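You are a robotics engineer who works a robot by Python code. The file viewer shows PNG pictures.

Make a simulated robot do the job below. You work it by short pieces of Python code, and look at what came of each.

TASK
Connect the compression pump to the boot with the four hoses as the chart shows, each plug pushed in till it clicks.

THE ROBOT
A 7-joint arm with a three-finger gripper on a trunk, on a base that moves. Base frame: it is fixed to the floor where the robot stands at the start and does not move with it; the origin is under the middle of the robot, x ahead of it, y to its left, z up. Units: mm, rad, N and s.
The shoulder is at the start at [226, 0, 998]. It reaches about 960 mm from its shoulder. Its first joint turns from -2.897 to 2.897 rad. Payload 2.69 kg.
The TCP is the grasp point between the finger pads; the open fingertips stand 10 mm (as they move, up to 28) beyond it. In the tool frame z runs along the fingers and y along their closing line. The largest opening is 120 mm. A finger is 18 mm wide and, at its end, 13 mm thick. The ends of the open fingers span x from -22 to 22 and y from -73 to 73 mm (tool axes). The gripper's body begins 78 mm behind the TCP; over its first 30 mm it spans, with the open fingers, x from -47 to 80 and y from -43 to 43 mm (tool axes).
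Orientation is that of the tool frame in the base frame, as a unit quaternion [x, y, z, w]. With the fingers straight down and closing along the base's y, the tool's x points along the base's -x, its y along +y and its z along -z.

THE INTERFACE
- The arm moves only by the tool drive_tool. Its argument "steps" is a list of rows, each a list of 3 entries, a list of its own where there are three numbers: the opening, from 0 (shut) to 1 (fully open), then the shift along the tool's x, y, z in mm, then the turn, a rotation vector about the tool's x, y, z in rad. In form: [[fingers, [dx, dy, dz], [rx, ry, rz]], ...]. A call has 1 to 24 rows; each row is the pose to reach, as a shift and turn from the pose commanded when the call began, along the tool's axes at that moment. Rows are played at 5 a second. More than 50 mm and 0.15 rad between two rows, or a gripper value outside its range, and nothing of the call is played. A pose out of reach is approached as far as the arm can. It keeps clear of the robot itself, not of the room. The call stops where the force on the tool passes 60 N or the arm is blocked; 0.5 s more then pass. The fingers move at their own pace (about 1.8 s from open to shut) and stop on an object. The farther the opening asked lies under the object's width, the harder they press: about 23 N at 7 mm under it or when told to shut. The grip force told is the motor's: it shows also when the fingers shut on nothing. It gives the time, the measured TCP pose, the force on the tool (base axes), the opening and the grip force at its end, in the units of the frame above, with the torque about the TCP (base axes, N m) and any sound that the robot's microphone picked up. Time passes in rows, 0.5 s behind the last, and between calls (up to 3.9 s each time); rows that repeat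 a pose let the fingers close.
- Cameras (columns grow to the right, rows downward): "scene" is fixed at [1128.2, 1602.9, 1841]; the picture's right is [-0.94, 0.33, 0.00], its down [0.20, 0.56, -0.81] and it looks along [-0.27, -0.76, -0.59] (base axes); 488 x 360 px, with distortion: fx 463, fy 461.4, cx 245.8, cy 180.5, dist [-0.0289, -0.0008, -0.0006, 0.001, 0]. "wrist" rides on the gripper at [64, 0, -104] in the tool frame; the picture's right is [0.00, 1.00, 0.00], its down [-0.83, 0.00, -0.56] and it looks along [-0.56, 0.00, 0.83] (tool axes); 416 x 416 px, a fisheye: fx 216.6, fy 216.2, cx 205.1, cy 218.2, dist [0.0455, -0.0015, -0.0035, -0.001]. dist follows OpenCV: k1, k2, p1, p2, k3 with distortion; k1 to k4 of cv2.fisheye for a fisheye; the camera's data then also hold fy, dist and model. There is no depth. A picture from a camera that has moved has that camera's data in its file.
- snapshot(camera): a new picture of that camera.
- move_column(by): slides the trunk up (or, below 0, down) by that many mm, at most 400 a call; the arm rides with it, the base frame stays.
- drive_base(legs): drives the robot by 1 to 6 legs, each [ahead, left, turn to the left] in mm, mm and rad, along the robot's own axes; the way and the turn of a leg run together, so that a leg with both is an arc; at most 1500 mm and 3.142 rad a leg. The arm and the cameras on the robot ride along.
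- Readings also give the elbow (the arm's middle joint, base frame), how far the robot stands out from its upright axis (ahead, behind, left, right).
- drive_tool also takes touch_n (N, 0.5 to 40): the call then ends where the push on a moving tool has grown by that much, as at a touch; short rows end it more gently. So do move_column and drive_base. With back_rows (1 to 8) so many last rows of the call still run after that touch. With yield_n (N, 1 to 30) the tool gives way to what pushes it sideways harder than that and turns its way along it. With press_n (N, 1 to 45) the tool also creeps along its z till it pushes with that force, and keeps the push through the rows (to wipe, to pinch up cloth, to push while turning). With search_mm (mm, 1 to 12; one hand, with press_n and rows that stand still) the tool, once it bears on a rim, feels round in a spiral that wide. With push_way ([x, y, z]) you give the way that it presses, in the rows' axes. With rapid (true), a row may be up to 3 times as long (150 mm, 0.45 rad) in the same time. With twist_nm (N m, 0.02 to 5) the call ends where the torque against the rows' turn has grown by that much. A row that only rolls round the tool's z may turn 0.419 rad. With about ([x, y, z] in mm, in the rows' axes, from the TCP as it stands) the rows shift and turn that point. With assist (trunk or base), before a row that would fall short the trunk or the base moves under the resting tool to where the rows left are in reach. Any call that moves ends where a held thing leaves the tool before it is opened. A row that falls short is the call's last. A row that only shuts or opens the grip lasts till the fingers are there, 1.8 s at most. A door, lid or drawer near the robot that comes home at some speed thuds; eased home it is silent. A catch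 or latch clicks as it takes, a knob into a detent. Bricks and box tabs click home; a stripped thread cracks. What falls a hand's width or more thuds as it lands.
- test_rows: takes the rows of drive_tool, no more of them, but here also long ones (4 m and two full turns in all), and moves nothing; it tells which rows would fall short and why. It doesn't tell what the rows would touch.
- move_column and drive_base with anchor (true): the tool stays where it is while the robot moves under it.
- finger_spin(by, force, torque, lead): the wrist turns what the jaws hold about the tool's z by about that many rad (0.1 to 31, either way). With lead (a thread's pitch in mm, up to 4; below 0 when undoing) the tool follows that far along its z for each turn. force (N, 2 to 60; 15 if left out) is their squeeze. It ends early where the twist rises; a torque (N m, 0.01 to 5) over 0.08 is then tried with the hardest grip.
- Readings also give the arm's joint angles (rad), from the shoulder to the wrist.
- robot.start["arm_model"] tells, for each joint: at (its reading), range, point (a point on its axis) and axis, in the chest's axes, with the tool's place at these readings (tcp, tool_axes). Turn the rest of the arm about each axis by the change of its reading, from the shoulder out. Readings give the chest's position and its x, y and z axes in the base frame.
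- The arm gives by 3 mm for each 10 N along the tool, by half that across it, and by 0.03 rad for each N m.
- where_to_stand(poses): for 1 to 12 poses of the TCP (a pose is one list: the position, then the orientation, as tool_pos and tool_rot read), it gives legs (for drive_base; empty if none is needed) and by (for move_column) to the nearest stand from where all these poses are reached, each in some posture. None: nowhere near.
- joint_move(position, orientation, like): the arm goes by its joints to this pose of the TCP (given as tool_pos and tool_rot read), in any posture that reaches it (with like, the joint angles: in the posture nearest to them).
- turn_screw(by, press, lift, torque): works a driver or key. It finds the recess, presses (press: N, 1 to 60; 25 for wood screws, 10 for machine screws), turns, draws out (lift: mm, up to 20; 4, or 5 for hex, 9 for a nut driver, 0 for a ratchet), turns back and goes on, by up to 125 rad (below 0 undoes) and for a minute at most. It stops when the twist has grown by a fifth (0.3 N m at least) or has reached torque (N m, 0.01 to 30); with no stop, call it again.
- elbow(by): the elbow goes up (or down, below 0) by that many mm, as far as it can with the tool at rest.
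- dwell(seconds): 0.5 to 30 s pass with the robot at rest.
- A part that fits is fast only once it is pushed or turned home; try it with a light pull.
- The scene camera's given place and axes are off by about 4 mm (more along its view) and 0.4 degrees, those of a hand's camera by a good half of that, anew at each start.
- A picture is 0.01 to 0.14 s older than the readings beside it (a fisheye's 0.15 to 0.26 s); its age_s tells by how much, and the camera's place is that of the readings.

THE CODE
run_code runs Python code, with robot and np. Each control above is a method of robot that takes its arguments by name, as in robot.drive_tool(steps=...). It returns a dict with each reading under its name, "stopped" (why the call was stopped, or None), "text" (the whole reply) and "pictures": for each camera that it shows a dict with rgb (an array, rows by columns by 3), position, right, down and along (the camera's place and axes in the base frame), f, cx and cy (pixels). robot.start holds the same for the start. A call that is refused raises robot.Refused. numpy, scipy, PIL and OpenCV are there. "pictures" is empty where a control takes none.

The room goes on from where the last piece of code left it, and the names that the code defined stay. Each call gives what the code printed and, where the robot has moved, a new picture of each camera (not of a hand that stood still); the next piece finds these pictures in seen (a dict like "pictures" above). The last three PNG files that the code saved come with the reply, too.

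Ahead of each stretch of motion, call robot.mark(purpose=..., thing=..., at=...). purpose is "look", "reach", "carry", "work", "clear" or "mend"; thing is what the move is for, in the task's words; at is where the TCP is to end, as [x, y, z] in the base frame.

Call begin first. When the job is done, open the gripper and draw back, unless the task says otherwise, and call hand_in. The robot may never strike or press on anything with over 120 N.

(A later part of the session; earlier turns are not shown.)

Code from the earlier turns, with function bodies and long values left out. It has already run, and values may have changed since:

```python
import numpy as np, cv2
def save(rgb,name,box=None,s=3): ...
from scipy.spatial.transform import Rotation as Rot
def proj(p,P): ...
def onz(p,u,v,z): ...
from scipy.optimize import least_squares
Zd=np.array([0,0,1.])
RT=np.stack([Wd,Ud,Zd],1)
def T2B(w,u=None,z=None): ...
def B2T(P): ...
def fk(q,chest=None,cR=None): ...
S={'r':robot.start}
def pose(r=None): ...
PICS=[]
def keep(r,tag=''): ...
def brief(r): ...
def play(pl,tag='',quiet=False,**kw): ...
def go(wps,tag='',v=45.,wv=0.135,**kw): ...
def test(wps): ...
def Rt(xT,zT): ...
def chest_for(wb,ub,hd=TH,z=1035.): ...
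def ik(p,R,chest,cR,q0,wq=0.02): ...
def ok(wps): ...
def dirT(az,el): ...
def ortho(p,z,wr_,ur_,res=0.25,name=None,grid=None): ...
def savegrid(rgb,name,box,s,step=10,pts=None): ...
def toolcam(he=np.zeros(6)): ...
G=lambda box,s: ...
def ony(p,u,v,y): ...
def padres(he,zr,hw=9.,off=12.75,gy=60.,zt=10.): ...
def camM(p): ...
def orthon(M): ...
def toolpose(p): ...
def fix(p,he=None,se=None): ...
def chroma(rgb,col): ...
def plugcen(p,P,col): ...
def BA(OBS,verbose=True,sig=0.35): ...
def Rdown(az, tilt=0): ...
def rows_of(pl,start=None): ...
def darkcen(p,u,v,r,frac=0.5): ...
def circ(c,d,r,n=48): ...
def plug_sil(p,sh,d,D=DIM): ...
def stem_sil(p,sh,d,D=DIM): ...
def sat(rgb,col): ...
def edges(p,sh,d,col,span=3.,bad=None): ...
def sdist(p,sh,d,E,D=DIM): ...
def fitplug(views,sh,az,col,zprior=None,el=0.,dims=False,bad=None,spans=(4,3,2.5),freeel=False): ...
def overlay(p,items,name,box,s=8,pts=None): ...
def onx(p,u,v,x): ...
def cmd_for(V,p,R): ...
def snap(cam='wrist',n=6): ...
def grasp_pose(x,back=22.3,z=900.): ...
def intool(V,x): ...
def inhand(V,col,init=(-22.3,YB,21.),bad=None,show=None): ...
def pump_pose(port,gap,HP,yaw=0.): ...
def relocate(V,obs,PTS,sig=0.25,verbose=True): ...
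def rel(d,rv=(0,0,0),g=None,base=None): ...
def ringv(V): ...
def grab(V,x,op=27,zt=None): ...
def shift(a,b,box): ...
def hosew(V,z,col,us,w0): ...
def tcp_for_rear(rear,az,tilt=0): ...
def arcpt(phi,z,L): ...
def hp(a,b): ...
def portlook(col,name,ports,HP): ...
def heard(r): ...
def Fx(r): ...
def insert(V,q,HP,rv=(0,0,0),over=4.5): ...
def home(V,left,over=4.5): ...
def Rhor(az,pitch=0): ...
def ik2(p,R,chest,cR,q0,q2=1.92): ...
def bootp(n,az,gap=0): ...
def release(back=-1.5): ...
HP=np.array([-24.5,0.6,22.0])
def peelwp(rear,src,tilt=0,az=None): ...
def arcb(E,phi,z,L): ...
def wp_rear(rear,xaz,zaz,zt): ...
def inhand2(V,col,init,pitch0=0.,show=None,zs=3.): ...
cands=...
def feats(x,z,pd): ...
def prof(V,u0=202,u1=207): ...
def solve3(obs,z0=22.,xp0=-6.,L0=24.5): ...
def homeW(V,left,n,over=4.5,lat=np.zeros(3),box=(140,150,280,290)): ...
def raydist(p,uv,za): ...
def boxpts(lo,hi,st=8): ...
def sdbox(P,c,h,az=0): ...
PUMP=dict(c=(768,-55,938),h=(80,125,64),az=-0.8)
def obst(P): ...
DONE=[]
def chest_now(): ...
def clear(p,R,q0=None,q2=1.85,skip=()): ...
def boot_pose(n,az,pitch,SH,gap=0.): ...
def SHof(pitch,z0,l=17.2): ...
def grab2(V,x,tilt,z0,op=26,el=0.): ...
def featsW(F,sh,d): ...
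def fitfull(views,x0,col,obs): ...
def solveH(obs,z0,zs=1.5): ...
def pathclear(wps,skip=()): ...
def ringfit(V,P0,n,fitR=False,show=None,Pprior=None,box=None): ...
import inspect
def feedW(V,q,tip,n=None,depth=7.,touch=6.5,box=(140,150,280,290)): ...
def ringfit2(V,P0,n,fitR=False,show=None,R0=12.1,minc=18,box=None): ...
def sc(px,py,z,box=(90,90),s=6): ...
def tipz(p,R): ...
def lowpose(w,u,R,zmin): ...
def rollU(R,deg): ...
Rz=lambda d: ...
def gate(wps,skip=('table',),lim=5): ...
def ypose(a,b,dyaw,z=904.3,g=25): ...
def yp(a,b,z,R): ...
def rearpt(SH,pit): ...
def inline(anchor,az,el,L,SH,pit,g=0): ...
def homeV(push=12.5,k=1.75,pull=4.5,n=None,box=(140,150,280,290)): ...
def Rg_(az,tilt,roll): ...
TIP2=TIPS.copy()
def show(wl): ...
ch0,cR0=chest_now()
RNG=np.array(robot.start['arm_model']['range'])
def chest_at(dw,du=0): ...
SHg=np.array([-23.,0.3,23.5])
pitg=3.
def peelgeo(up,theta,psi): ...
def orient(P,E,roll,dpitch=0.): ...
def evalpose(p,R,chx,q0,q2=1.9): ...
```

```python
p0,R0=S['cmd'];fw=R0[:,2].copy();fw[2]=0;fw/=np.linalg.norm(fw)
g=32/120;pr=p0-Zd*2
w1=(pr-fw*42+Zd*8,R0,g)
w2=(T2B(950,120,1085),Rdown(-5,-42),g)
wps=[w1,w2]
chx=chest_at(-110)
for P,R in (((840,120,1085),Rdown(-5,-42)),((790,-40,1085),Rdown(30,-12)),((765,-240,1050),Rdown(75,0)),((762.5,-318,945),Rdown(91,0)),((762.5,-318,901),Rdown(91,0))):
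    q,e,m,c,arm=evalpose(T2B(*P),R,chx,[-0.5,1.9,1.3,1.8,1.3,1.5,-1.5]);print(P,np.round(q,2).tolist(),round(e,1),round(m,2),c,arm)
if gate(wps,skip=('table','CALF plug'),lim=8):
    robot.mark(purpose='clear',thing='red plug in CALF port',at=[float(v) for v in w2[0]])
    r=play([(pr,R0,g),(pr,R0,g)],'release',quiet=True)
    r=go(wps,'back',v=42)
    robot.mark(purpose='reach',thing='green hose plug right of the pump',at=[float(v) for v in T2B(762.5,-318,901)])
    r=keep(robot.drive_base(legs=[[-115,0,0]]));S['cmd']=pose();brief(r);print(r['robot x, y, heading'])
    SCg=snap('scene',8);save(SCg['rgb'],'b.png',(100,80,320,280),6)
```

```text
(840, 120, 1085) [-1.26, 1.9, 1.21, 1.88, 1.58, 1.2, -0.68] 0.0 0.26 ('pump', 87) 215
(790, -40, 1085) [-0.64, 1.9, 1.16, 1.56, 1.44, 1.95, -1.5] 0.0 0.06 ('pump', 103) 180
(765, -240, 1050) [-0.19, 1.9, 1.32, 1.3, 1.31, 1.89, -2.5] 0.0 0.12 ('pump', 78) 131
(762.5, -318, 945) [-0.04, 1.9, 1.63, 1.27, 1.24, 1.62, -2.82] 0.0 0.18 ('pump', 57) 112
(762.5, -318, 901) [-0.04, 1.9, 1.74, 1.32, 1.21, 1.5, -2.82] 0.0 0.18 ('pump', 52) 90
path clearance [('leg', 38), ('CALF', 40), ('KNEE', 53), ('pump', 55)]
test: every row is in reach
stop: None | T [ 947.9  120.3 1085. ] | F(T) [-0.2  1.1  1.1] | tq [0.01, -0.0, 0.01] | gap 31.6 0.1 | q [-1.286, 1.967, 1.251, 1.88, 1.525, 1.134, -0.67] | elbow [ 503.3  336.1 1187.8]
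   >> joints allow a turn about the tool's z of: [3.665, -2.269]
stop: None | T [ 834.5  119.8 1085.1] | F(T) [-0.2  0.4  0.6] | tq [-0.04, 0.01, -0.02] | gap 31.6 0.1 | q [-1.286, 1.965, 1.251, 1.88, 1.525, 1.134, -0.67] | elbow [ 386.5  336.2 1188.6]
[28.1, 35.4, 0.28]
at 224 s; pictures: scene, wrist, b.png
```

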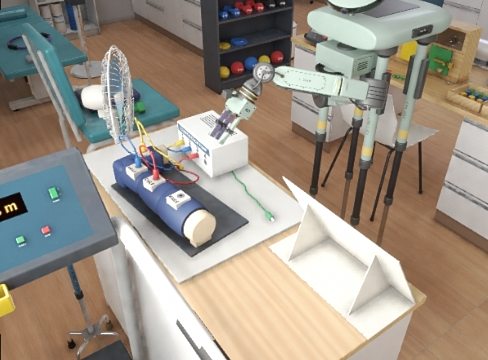

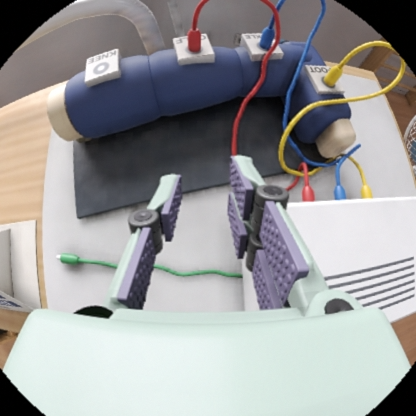

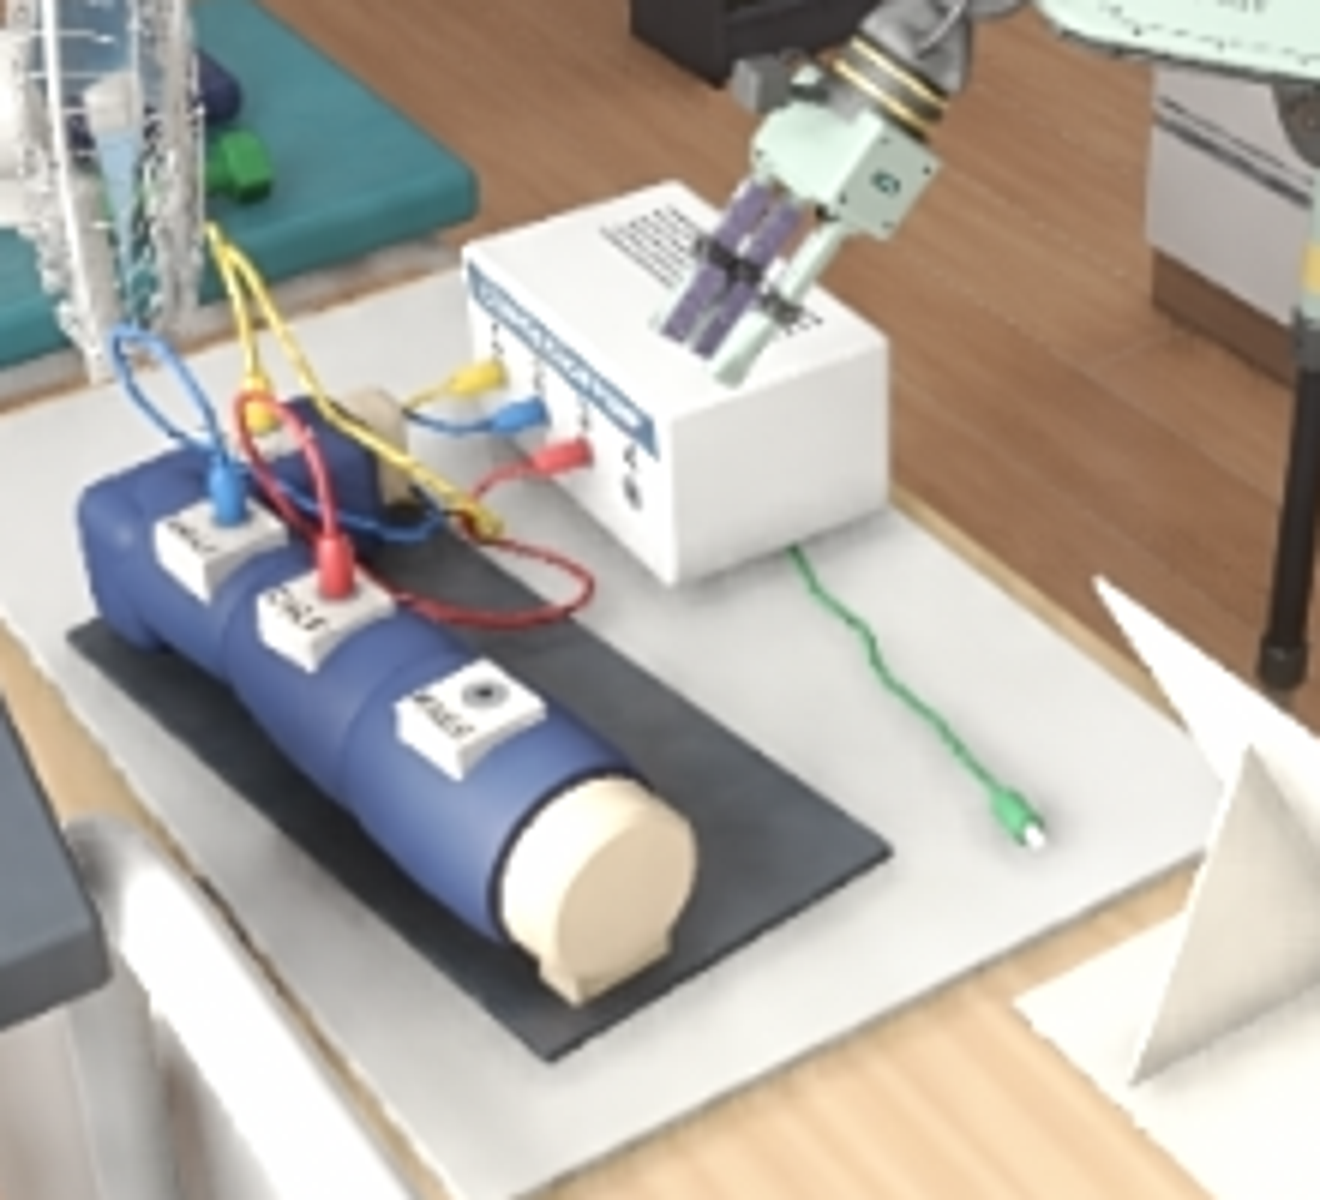

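```python
V61=snap(n=6)
wps=[(T2B(785,-40,1075),Rdown(32,-16),30/120),(T2B(765,-245,1045),Rdown(75,-2),28/120),(T2B(762.5,-316,985),Rdown(89,0),27/120),(T2B(762.5,-318,945),Rdown(91,0),27/120)]
if gate(wps,lim=15):
    r=go(wps,'hover green',v=45)
    V62=snap(n=6);save(V62['rgb'],'a.png',None,3)
    xg,n_,rms=fitplug([fix(V62)],T2B(762.5,-331,879),-89,'grn',zprior=879.1,spans=(6,4,3,2.5));print(np.round(xg,2).tolist(),n_,rms)
    ortho(fix(V62),873,(660,880),(-380,-150),0.25,'b.png',20)
```

```text
path clearance [('pump', 57), ('foot', 172), ('pump/arm', 175), ('FOOT plug', 210)]
test: every row is in reach
stop: None | T [ 761.5 -316.6  948.8] | F(T) [-0.  -0.4  0.2] | tq [0.01, 0.02, 0.0] | gap 27.2 0.0 | q [-0.035, 1.883, 1.6, 1.251, 1.269, 1.641, -2.806] | elbow [ 608.1    5.4 1150.4]
   >> joints allow a turn about the tool's z of: [5.76, -0.175]
[765.03, -330.34, 879.09, -88.84, 0.0, 8.99, 25.0, 9.5] [122] 0.12106318499003618
at 228 s; pictures: scene, wrist, a.png, b.png
```

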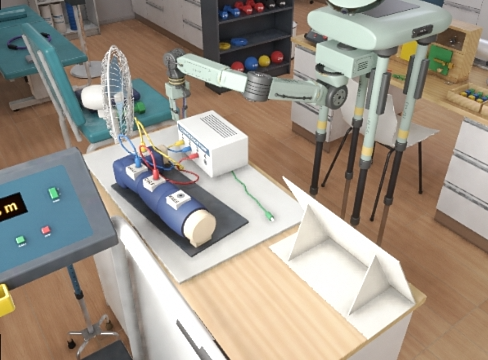

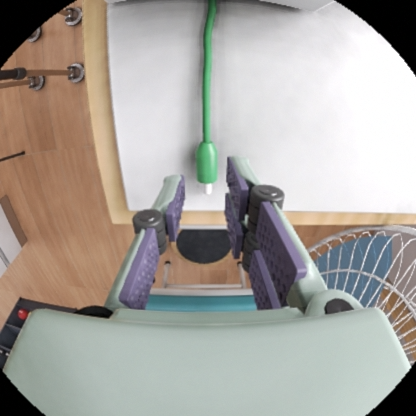

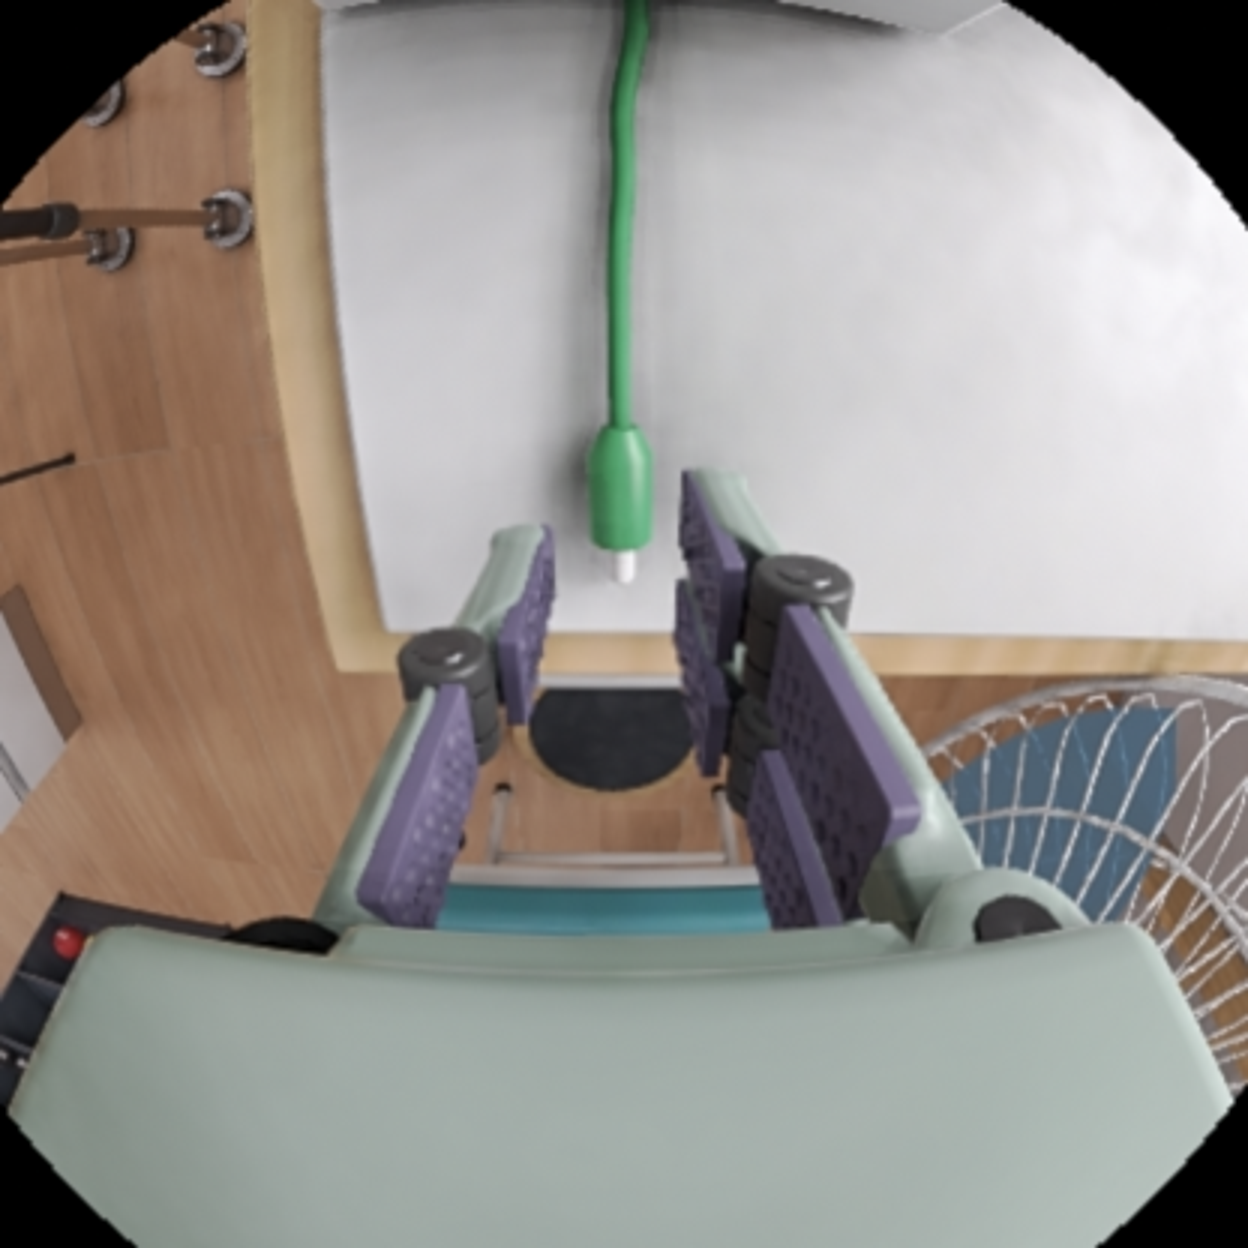

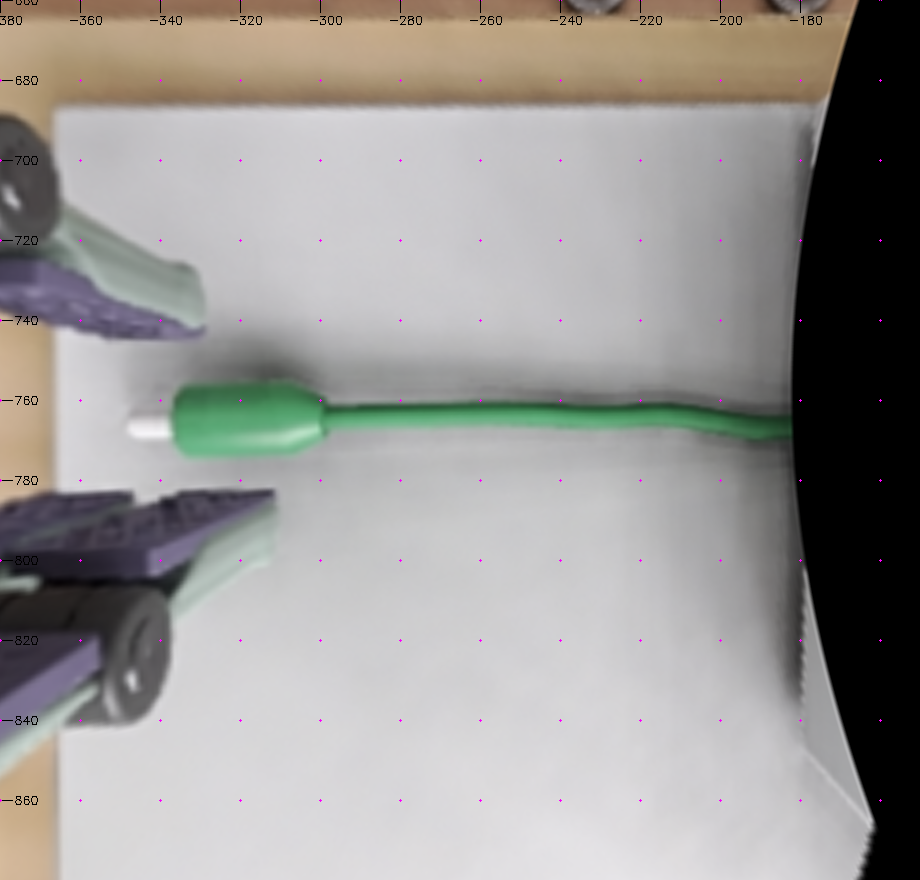

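```python
Rq=Rdown(xg[3]+180,0);SHg=np.array([-13.,0.3,22.5]);pitg=0.
pq=T2B(xg[:3])-Rq@SHg;pg,Rg=cmd_for(V62,pq,Rq)
wps=[(pg+Zd*22,Rg,27/120),(pg,Rg,27/120)]
if gate(wps,lim=15):
    r=go(wps,'down',v=15,touch_n=4)
    if r['stopped']:
        p,R=S['cmd'];play([(p+Zd*1,R,27/120)],'ease')
    r=play([rel([0,0,0],g=0)]*2,'close')
    V63=snap(n=6);savegrid(V63['rgb'],'a.png',(170,140,240,240),10,5)
    x,n_,rms=fitplug([fix(V63)],T2B(xg[:3]),xg[3],'grn',zprior=879.1);print(np.round(x,2).tolist(),n_,rms)
    t,R=toolpose(V63);print('in tool',R.T@(T2B(x[:3])-t),np.round((TIP2@R.T+t)[:,2],1))
    SCg=snap('scene',8)
```

```text
path clearance [('pump', 51), ('pump/arm', 139), ('foot', 185)]
test: every row is in reach
stop: None | T [ 764.  -315.7  900.6] | F(T) [ 0.9 -1.2  1. ] | tq [0.02, 0.0, -0.02] | gap 27.2 0.1 | q [-0.052, 1.824, 1.641, 1.3, 1.306, 1.566, -2.82] | elbow [ 614.7   13.9 1124.1]
   >> joints allow a turn about the tool's z of: [5.76, -0.175]
stop: None | T [ 764.3 -315.4  900.8] | F(T) [-0.5  0.  -1.3] | tq [0.0, -0.02, 0.04] | gap 18.0 23.0 | q [-0.051, 1.824, 1.642, 1.293, 1.302, 1.571, -2.822] | elbow [ 612.3   16.2 1126.7]
   >> mean force: [0.05, -0.05, -0.1]
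   >> joints allow a turn about the tool's z of: [5.76, -0.175]
[763.81, -331.0, 879.1, -89.13, 0.0, 9.0, 25.0, 9.5] [157] 0.16053015251917083
in tool [-13.3   0.7  22.2] [871.2 871.1 871.3 871.2 871.3 871.3 871.3 871.4]
at 231 s; pictures: scene, wrist, a.png
```

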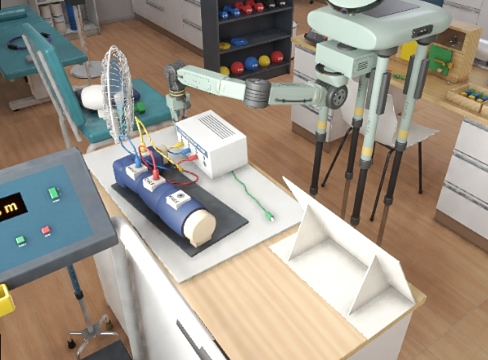

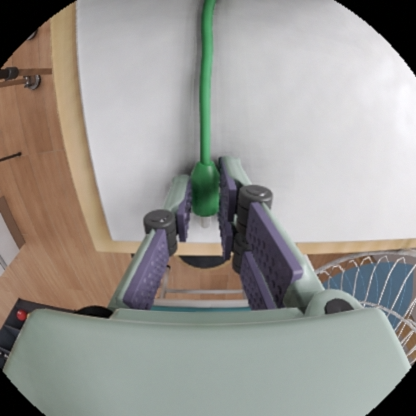

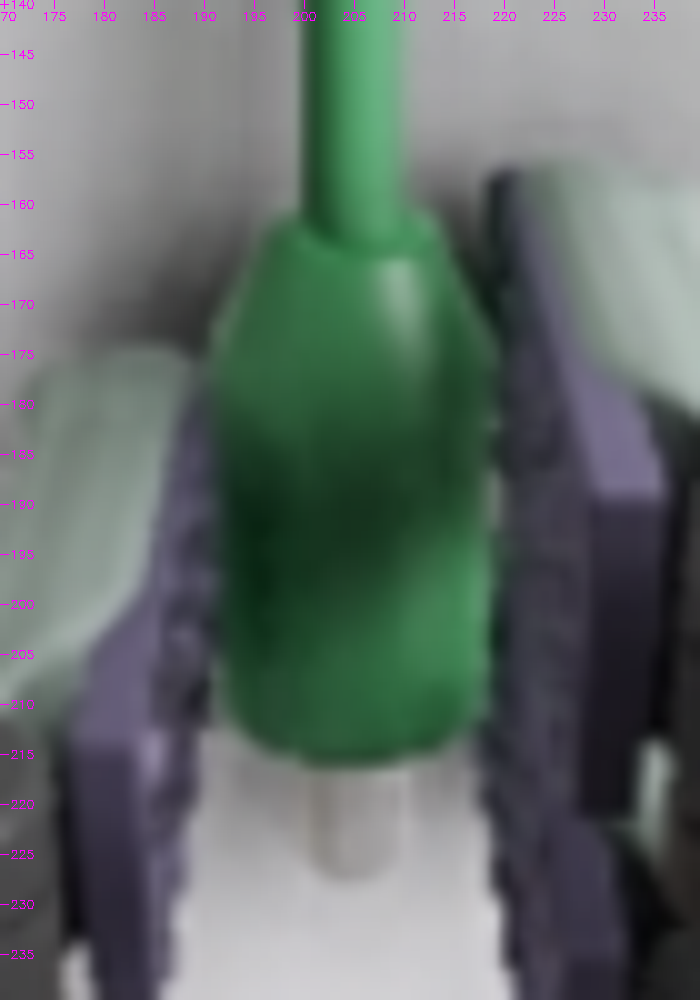

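```python
ch0,cR0=chest_now();chx=ch0
PUMP=dict(c=(767,-55,938),h=(82,125,64),az=-1.5)
SHg=np.array([-13.3,0.5,22.3])
def exitof(P,WA=765.,WE=686.):
    d=np.hypot(WE-P[0],P[2]-873);D=WA-WE+d;up=(D*D/(P[1]+296)-296+P[1])/2
    ue=up+(P[1]-up)*(WA-WE)/D
    E=np.array([WE,ue,873.])
    if ue>68: E=np.array([WA-(WA-WE)*max(68-up,0)/(ue-up),68,873.])
    if ue<-178: E=np.array([WA-(WA-WE)*(-178-up)/(ue-up),-178,873.])
    return E,up
def wpP(P,xaz,tilt=0,roll=0):
    R=Rdown(xaz,tilt)@Rot.from_rotvec([np.radians(roll),0,0]).as_matrix();return (T2B(np.array(P,float))-R@rearpt(SHg,0),R,0)
Ps=[(625,-205,920),(615,-160,935),(615,-100,965),(625,-20,995),(635,50,1005),(635,130,1020),(630,210,1050),(620,290,1075)]
q=np.array(S['r']['joint angles'])
for P in Ps:
    E,up=exitof(np.array(P,float));d=E-P;xaz=np.degrees(np.arctan2(d[1],d[0]));el=np.degrees(np.arctan2(-d[2],np.hypot(*d[:2])))
    res=[]
    for tilt in (-10,0,10,20,30):
        for roll in (-30,-15,0,15,30,45):
            w=wpP(P,xaz,tilt,roll);qq,e,m,c,arm=evalpose(w[0],w[1],chx,[-0.8,1.9,1.3,2.0,1.3,1.8,0.0])
            if e<1 and m>0.1 and c[1]>18: res.append((tilt,roll,round(float(m),2),c[1]))
    print(P,'E',E.round(),'up',round(up),'xaz',round(xaz),'el',round(el));print('    ',res)
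```

```text
(625, -205, 920) E [ 686. -161.  873.] up -117 xaz 36 el 32
     [(-10, -30, 0.1, 48), (-10, -15, 0.26, 40), (-10, 0, 0.26, 34), (-10, 15, 0.15, 34), (0, -30, 0.16, 30), (0, -15, 0.26, 24), (0, 0, 0.26, 20), (0, 15, 0.22, 20)]
(615, -160, 935) E [ 686. -137.  873.] up -118 xaz 18 el 40
     [(-10, -15, 0.2, 53), (-10, 0, 0.26, 48), (-10, 15, 0.12, 39), (0, -30, 0.16, 32), (0, -15, 0.26, 35), (0, 0, 0.26, 35), (0, 15, 0.16, 27), (10, 0, 0.26, 23)]
(615, -100, 965) E [ 686. -100.  873.] up -101 xaz 0 el 52
     [(-10, -30, 0.17, 55), (-10, -15, 0.21, 70), (-10, 0, 0.26, 75), (0, -30, 0.26, 42), (0, -15, 0.26, 57), (0, 0, 0.26, 65), (10, -30, 0.26, 29), (10, -15, 0.26, 44), (10, 0, 0.26, 53), (20, -15, 0.26, 29), (20, 0, 0.23, 37), (30, 0, 0.16, 20)]
(625, -20, 995) E [686. -54. 873.] up -74 xaz -29 el 60
     [(-10, -30, 0.26, 38), (-10, -15, 0.26, 49), (-10, 0, 0.26, 62), (-10, 15, 0.21, 74), (0, -30, 0.26, 35), (0, -15, 0.26, 45), (0, 0, 0.26, 57), (10, -30, 0.26, 32), (10, -15, 0.24, 41), (10, 0, 0.11, 51), (20, -30, 0.22, 28), (20, -15, 0.11, 36)]
(635, 50, 1005) E [686. -16. 873.] up -53 xaz -52 el 58
     [(-10, -30, 0.26, 29), (-10, -15, 0.26, 43), (-10, 0, 0.26, 56), (-10, 15, 0.24, 69), (0, -30, 0.17, 27), (0, -15, 0.21, 41), (0, 0, 0.23, 54), (0, 15, 0.21, 67), (0, 30, 0.14, 77)]
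(635, 130, 1020) E [686.  32. 873.] up -18 xaz -63 el 53
     [(-10, -15, 0.22, 100), (-10, 0, 0.26, 105), (-10, 15, 0.26, 108), (-10, 30, 0.14, 110), (0, 0, 0.18, 99), (0, 15, 0.26, 102), (0, 30, 0.17, 104), (10, 30, 0.17, 98)]
(630, 210, 1050) E [705.  68. 873.] up 26 xaz -62 el 48
     [(-10, 0, 0.25, 182), (-10, 15, 0.26, 178), (-10, 30, 0.26, 172), (0, 15, 0.26, 169), (0, 30, 0.26, 163), (10, 30, 0.25, 147)]
(620, 290, 1075) E [765.  68. 873.] up 70 xaz -57 el 37
     [(-10, 0, 0.15, 210), (-10, 15, 0.26, 226), (-10, 30, 0.26, 235), (-10, 45, 0.22, 220), (0, 15, 0.21, 229), (0, 30, 0.26, 218), (0, 45, 0.22, 205), (10, 30, 0.26, 200), (10, 45, 0.21, 191), (20, 45, 0.2, 177), (30, 45, 0.14, 165)]
at 231 s; pictures: none, as the robot has not moved
```

```python
def pumpcheck(name='b.png',ref=None):
    ref=SCg if ref is None else ref
    sc_=snap('scene',6)
    print('port4',shift(ref,sc_,(200,152,214,170))[:2],'vents',shift(ref,sc_,(200,114,238,134))[:2],'band',shift(ref,sc_,(178,122,208,150))[:2],'right edge',shift(ref,sc_,(238,132,252,168))[:2],'green+',shift(ref,sc_,(262,208,278,224))[:2])
    save(sc_['rgb'],name,(130,70,320,260),6);return sc_
def Fdir(r):
    F=B2T(np.array(r.get('mean force') or r['contact_force'],float));n=np.linalg.norm(F)
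    print('|F|',round(n,1),'toward az',round(np.degrees(np.arctan2(F[1],F[0]))),'el',round(np.degrees(np.arcsin(F[2]/max(n,1e-6)))))
wA=[wpP((752,-294,893),86),wpP((705,-273,910),60),wpP((672,-239,916),38)]
wB=[wpP((628,-206,925),30,-3),wpP((615,-160,938),17,-2),wpP((615,-100,965),0)]
if gate(wA+wB,lim=12):
    robot.mark(purpose='work',thing='draw the green hose out from under the pump',at=[float(v) for v in wpP((620,290,1075),-57,0,25)[0]])
    r=go(wA,'swing',v=30)
    r=go(wB,'peel',v=14,touch_n=12);Fdir(r)
    V64=snap(n=3);save(V64['rgb'],'a.png',None,2.5);sc1=pumpcheck()
```

```text
path clearance [('pump', 18), ('pump/arm', 139), ('foot', 189)]
test: every row is in reach
stop: None | T [ 655.8 -252.6  939.9] | F(T) [ 2.7  1.3 -2.2] | tq [0.0, -0.03, -0.05] | gap 18.0 23.1 | q [-0.316, 1.85, 1.435, 1.801, 1.267, 1.634, -2.171] | elbow [ 602.2  104.3 1142.5]
   >> joints allow a turn about the tool's z of: [5.236, -0.873]
stop: None | T [ 593.7 -100.9  987.4] | F(T) [ 0.6 -3.8 -6.1] | tq [-0.12, 0.17, -0.16] | gap 18.0 23.1 | q [-0.768, 1.827, 1.159, 2.159, 1.119, 1.751, -1.48] | elbow [ 534.8  246.6 1142. ]
   >> joints allow a turn about the tool's z of: [4.538, -1.571]
|F| 7.2 toward az -81 el -58
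port4 [0.884, -1.371] vents [0.002, 9.817] band [-0.014, 4.103] right edge [2.257, -12.109] green+ [0.0, -0.0]
at 241 s; pictures: scene, wrist, a.png, b.png
```

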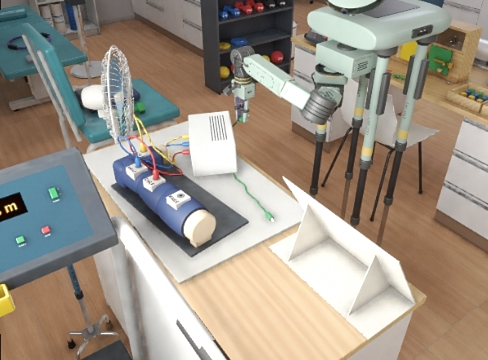

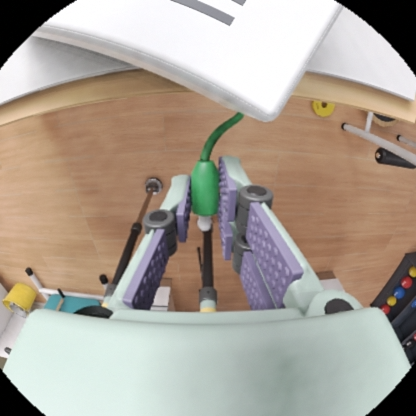

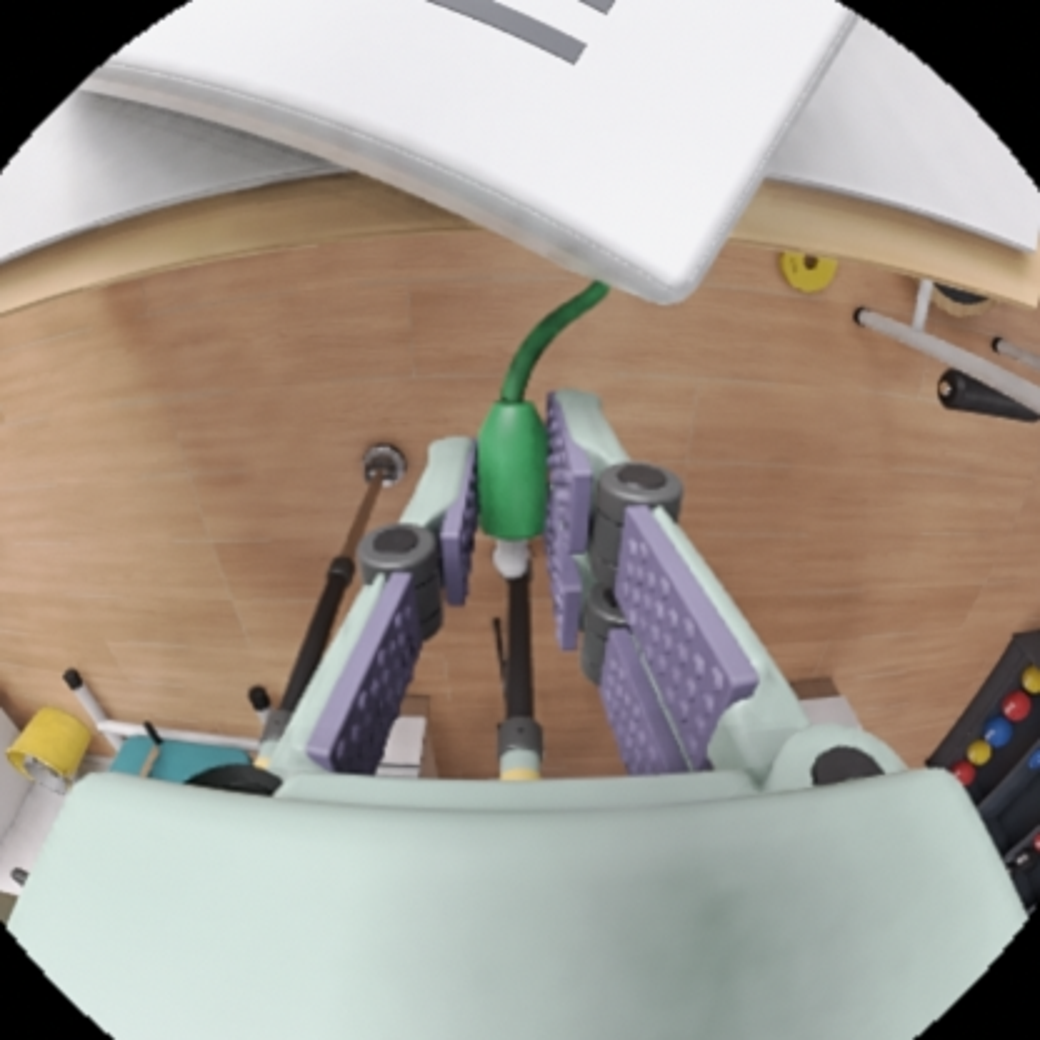

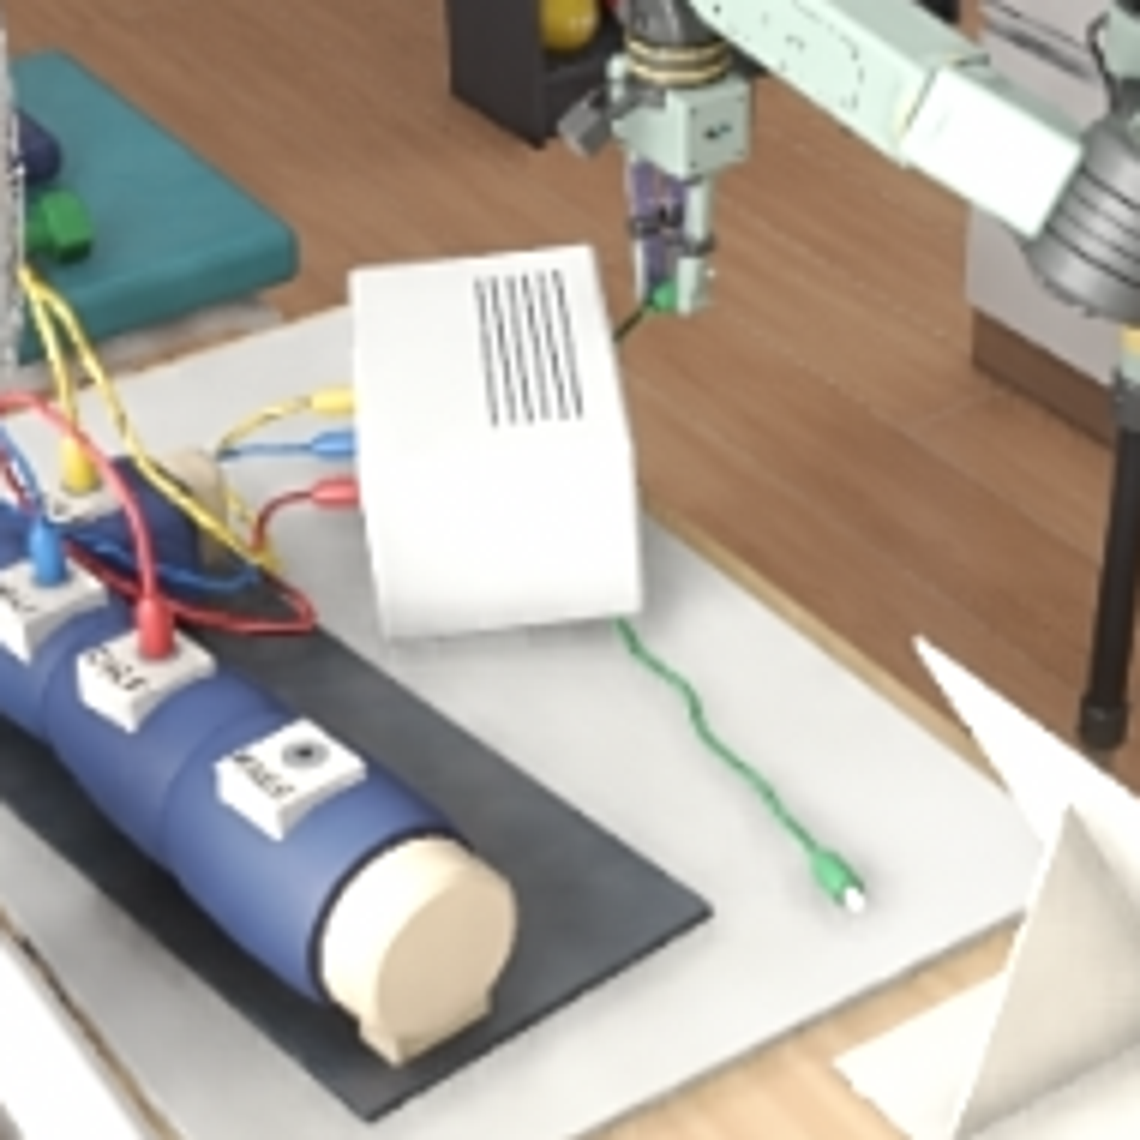

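```python
sc1=snap('scene',12);V64=snap(n=8)
savegrid(sc1['rgb'],'a.png',(165,100,255,190),14,5)
g=sc1['rgb'].astype(float);g2=np.clip((g-150)*2.4,0,255);savegrid(g2,'b.png',(165,100,255,190),14,5)
g=SCg['rgb'].astype(float);g2=np.clip((g-150)*2.4,0,255);savegrid(g2,'c.png',(165,100,255,190),14,5)
r=S['r'];print(r['text'])
```

```text
time: 241.3
tool_pos: [598.7, 64.6, 987.4]
tool_rot: [0.991, 0.135, -0.002, 0.003]
contact_force: [1.6, -3.5, -6.1]
torque: [-0.16, 0.13, -0.16]
finger_gap: 18.0
grasp_force: 23.1
joint angles: [-0.768, 1.827, 1.159, 2.159, 1.119, 1.751, -1.48]
elbow: [447.5, 382.9, 1142.0]
joints allow a turn about the tool's z of: [4.538, -1.571]
trunk travel left (down, up): [-616.0, -2.0]
robot x, y, heading: [27.6, 35.3, 0.28]
stands out: [644.0, 306.0, 306.0, 306.0]
chest position: [148.9, 71.5, 1037.1]
chest axes: [[0.9615, 0.2747, -0.0002], [-0.2747, 0.9615, 0.0003], [0.0003, -0.0002, 1.0]]
at 241 s; pictures: a.png, b.png, c.png
```

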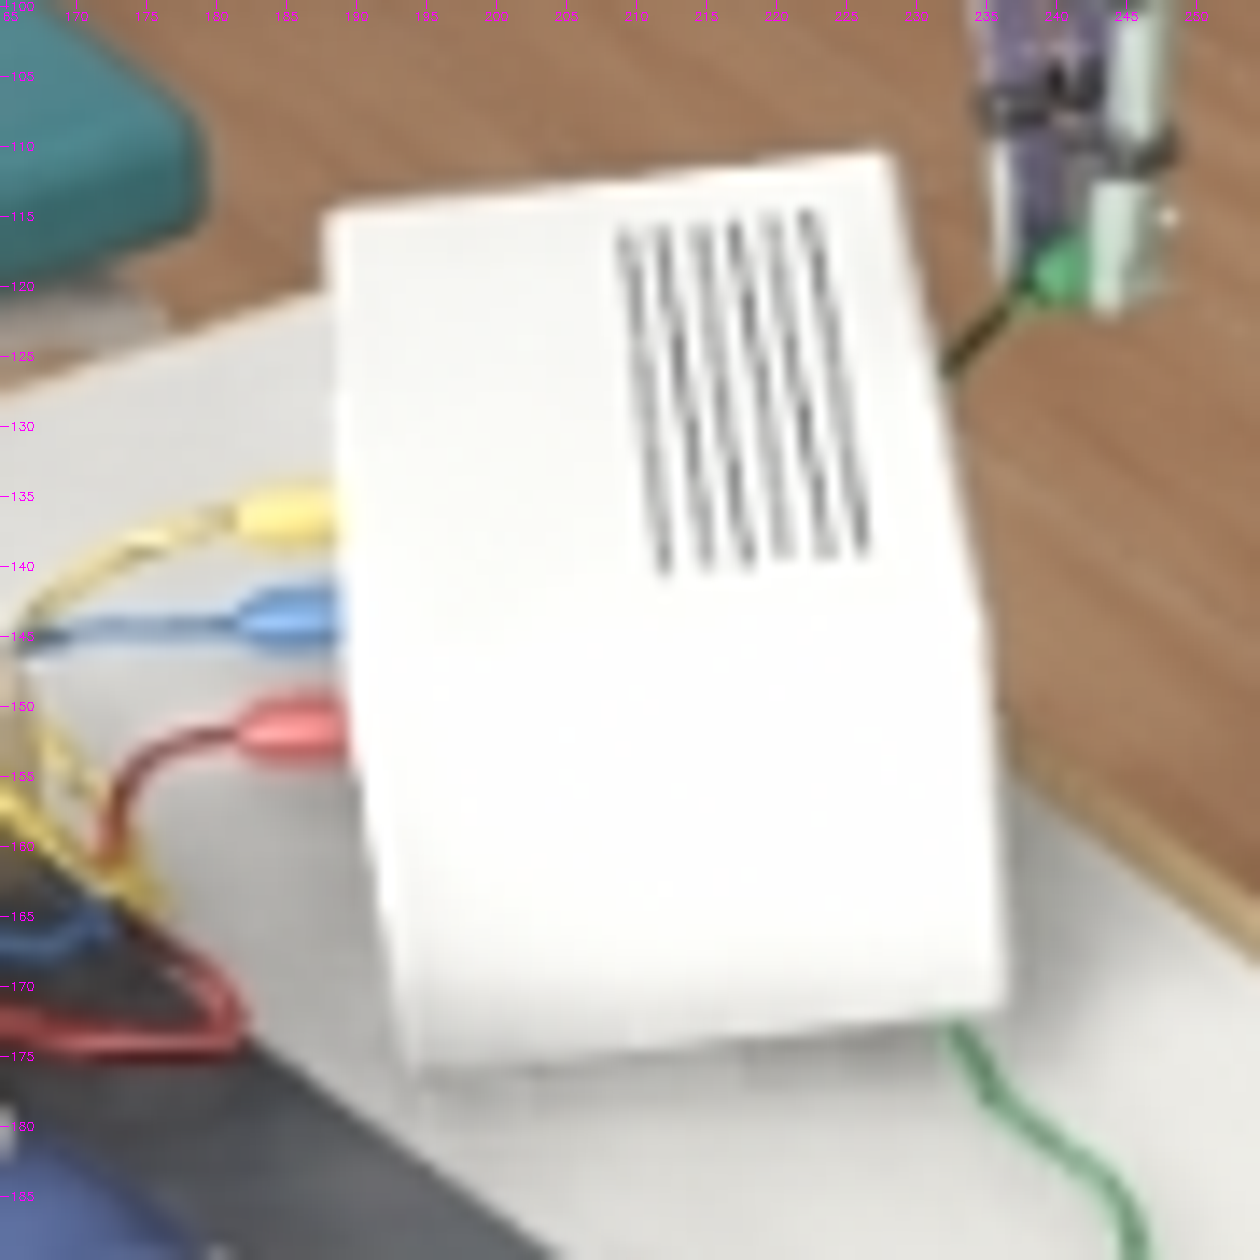

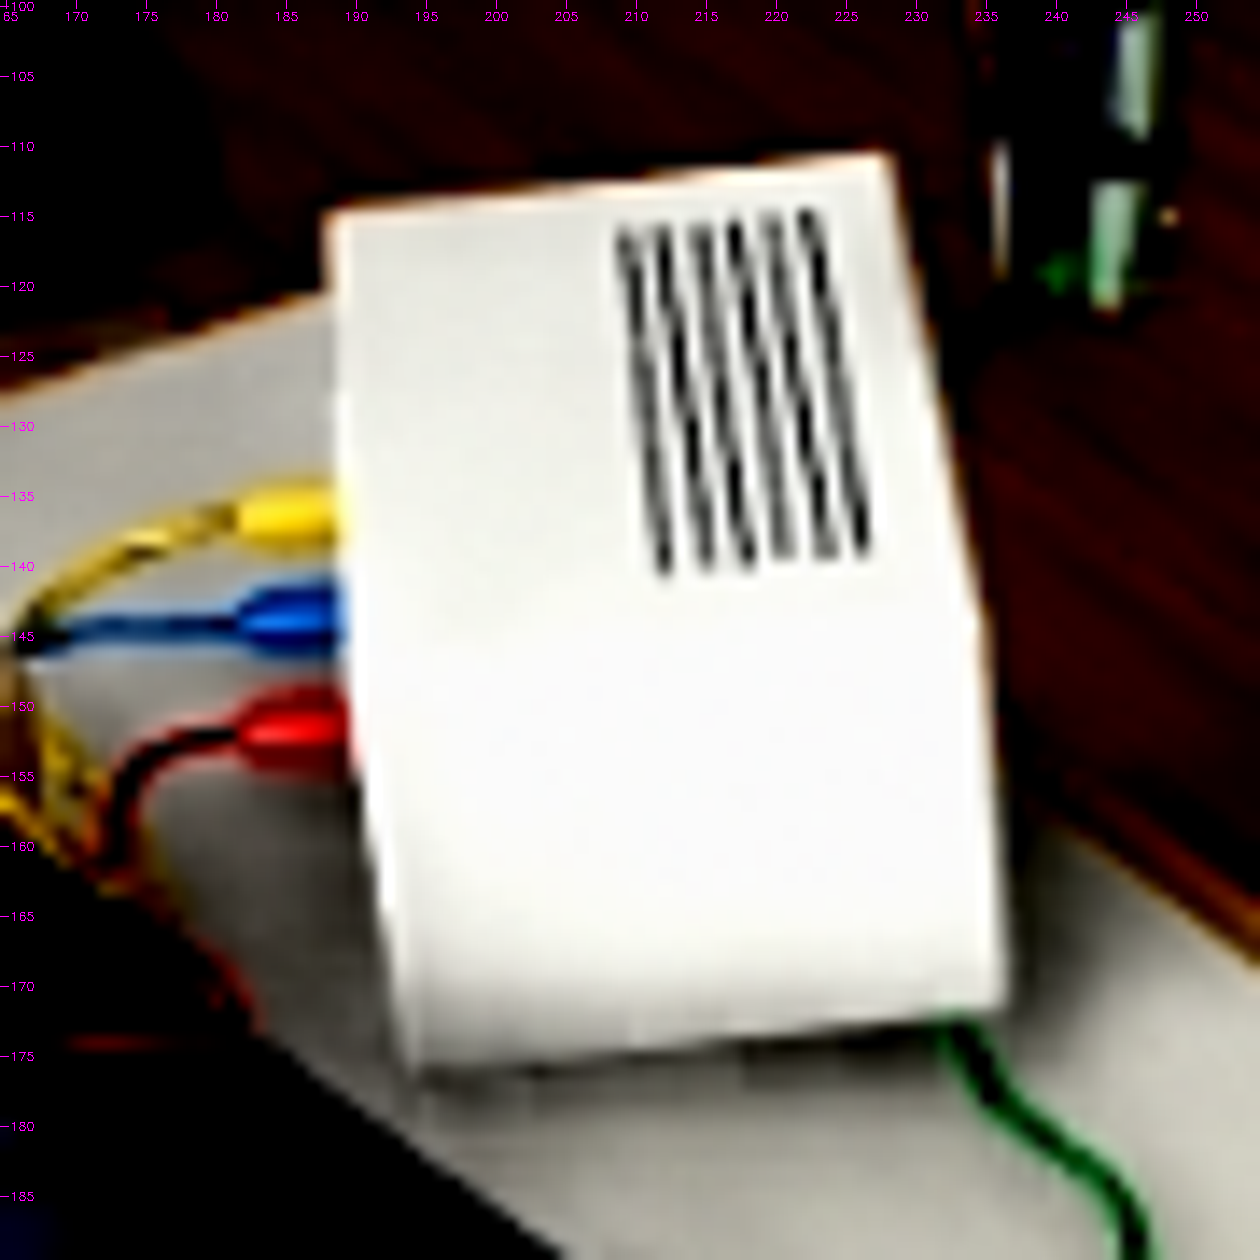

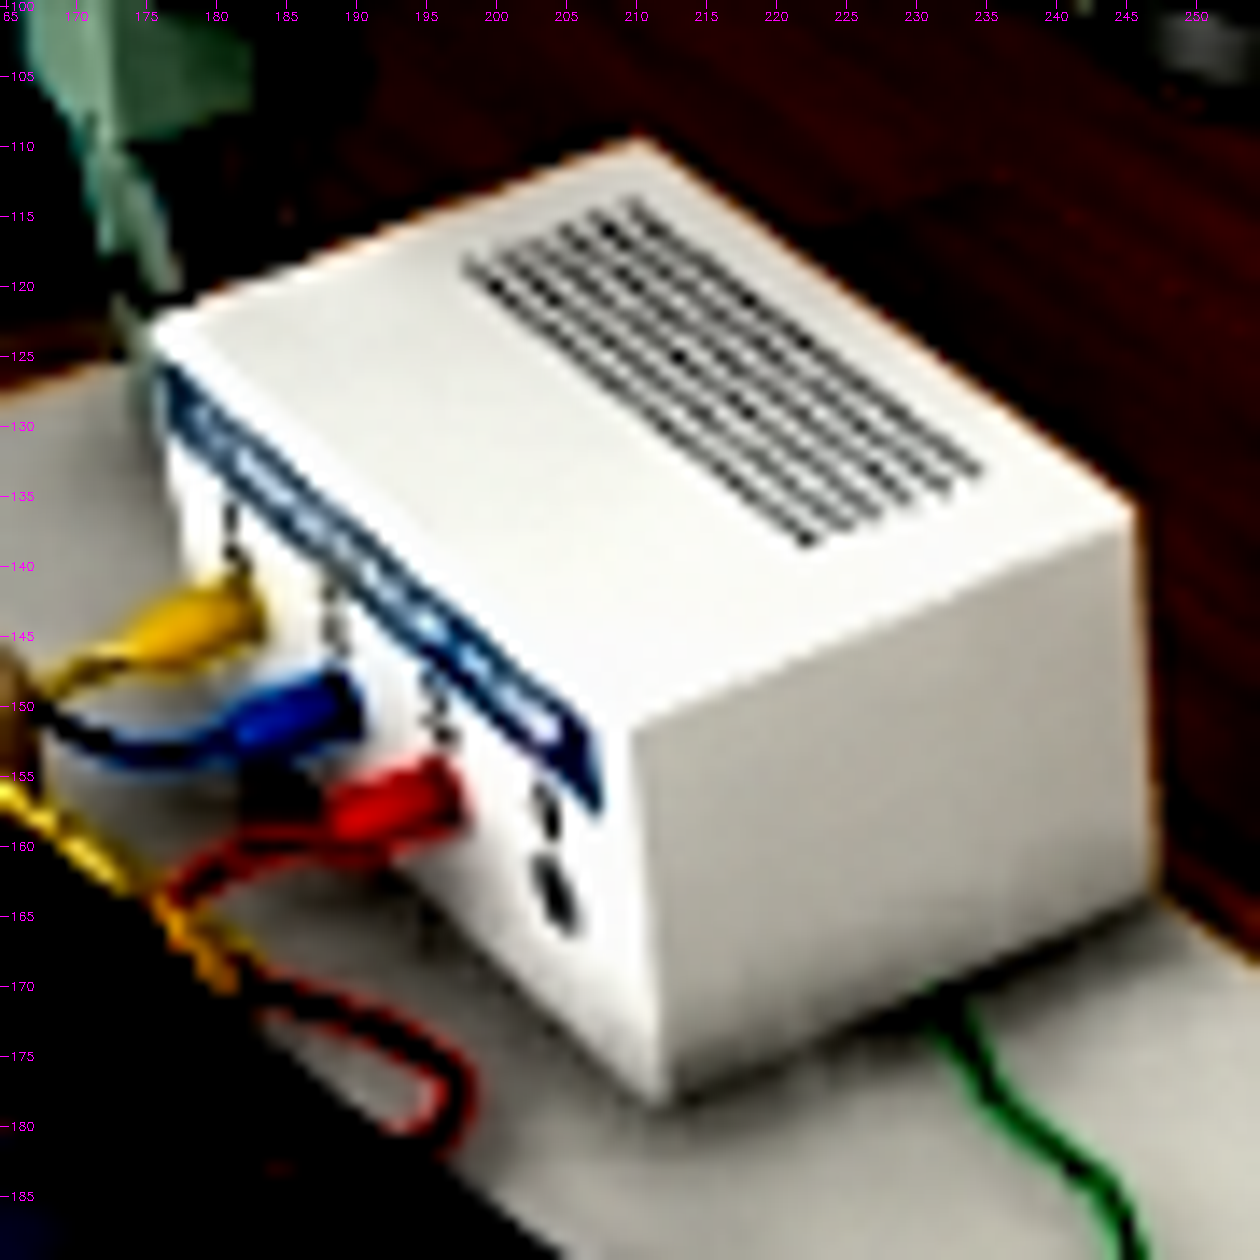

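```python
FS=fix(SCg)
def boxpts(dim):
    a,b,h=dim[0]/2,dim[1]/2,dim[2]
    return dict(tFL=(a,-b,h),tBL=(-a,-b,h),tBR=(-a,b,h),tFR=(a,b,h),bFR=(a,b,0),bBR=(-a,b,0),bFL=(a,-b,0),bBL=(-a,-b,0))
def place(x,P): return np.array(P,float)@Rot.from_euler('zyx',x[3:6],degrees=True).as_matrix().T+x[:3]
def toB(P): return np.atleast_2d(P)@RT.T
ref=dict(tFL=(175.3,122.3),tBL=(210.3,109),tBR=(245.8,135.7),tFR=(209.7,151.3),bFR=(211.7,178.7),bBR=(247.3,163))
def f(v):
    B=boxpts(v[3:6]);x=np.r_[v[0],v[1],876,v[2],0,0];return (proj(FS,toB(place(x,[B[k] for k in ref])))-np.array(list(ref.values()))).ravel()
s=least_squares(f,[767,-55,0,160,246,125]);print(s.x,np.abs(s.fun).max());DIMP=s.x[3:6];X0=np.r_[s.x[0],s.x[1],876,s.x[2],0,0]
MODEL=boxpts(DIMP)
for k,px in dict(v1=(197.5,118),v2=(222.5,138.5),v3=(209.3,114),v4=(234.5,133.3)).items():
    P=B2T(onz(FS,*px,876+DIMP[2]));MODEL[k]=tuple((P-X0[:3])@Rot.from_euler('z',X0[3],degrees=True).as_matrix())
print({k:np.round(v,1).tolist() for k,v in MODEL.items()})
def fitpump(obs,wobs=None,V=None,x0=None,level=False):
    def f(x):
        e=[(proj(FS,toB(place(x,[MODEL[k] for k in obs])))-np.array(list(obs.values()))).ravel()/0.4] if obs else []
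        if wobs: e.append((proj(fix(V),toB(place(x,[MODEL[k] for k in wobs])))-np.array(list(wobs.values()))).ravel()/3)
        e.append([(x[2]-(870 if level else 877))/(0.3 if level else 8),x[4]/(0.05 if level else 10),x[5]/(0.05 if level else 10)])
        return np.concatenate(e)
    s=least_squares(f,X0 if x0 is None else x0);x=s.x;print('pump',np.round(x,1).tolist(),'res',np.round(np.abs(s.fun).max(),1))
    for k in ('bFL','bFR','bBR','bBL'): print('  ',k,place(x,MODEL[k]).round(1))
    print('   centre',place(x,(0,0,DIMP[2]/2)).round(1));return x
obs=dict(tFL=(187.7,114.7),tBL=(228,110.3),tBR=(235,144),bFR=(193.7,176),bBR=(236.4,171.4),v1=(209,115.7),v2=(212,140.6),v3=(222.3,114.4),v4=(226,139.2))
X1=fitpump(obs);X1=fitpump(obs,dict(tBL=(672/2.5,303/2.5)),V64)
def drawpump(V,x,name,box,s,extra=[]):
    F=fix(V);E=[('tFL','tBL'),('tBL','tBR'),('tBR','tFR'),('tFR','tFL'),('bFL','bBL'),('bBL','bBR'),('bBR','bFR'),('bFR','bFL'),('tFL','bFL'),('tBL','bBL'),('tBR','bBR'),('tFR','bFR')]
    it=[]
    for a,b in E:
        P=place(x,np.linspace(MODEL[a],MODEL[b],30));q=proj(F,toB(P));it.append(np.r_[q,q[::-1]])
    for P in extra: q=proj(F,toB(P));it.append(np.r_[q,q[::-1]])
    overlay(V,it,name,box,s)
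drawpump(V64,X1,'a.png',(0,0,416,260),3)
drawpump(sc1,X1,'b.png',(165,100,255,190),12)
```

```text
[769.9 -59.3   0.9 158.8 247.4 119.5] 1.5055577112664764
{'tFL': [79.4, -123.7, 119.5], 'tBL': [-79.4, -123.7, 119.5], 'tBR': [-79.4, 123.7, 119.5], 'tFR': [79.4, 123.7, 119.5], 'bFR': [79.4, 123.7, 0.0], 'bBR': [-79.4, 123.7, 0.0], 'bFL': [79.4, -123.7, 0.0], 'bBL': [-79.4, -123.7, 0.0], 'v1': [-6.8, -99.6, 119.5], 'v2': [1.4, 85.5, 119.5], 'v3': [-61.0, -100.6, 119.5], 'v4': [-54.4, 80.5, 119.5]}
pump [755.8, -76.3, 866.2, -27.0, 2.5, -0.4] res 2.4
   bFL [ 770.4 -222.6  866.5]
   bFR [882.6  -2.1 860.2]
   bBR [741.2  70.  865.9]
   bBL [ 629.  -150.4  872.2]
   centre [758.4 -75.9 925.9]
pump [767.5, -55.5, 879.3, -27.4, 2.3, 0.3] res 3.2
   bFL [ 781.1 -201.8  877.9]
   bFR [894.8  17.9 874.5]
   bBR [753.9  90.9 880.7]
   bBL [ 640.2 -128.8  884. ]
   centre [769.9 -55.8 939. ]
at 241 s; pictures: a.png, b.png
```

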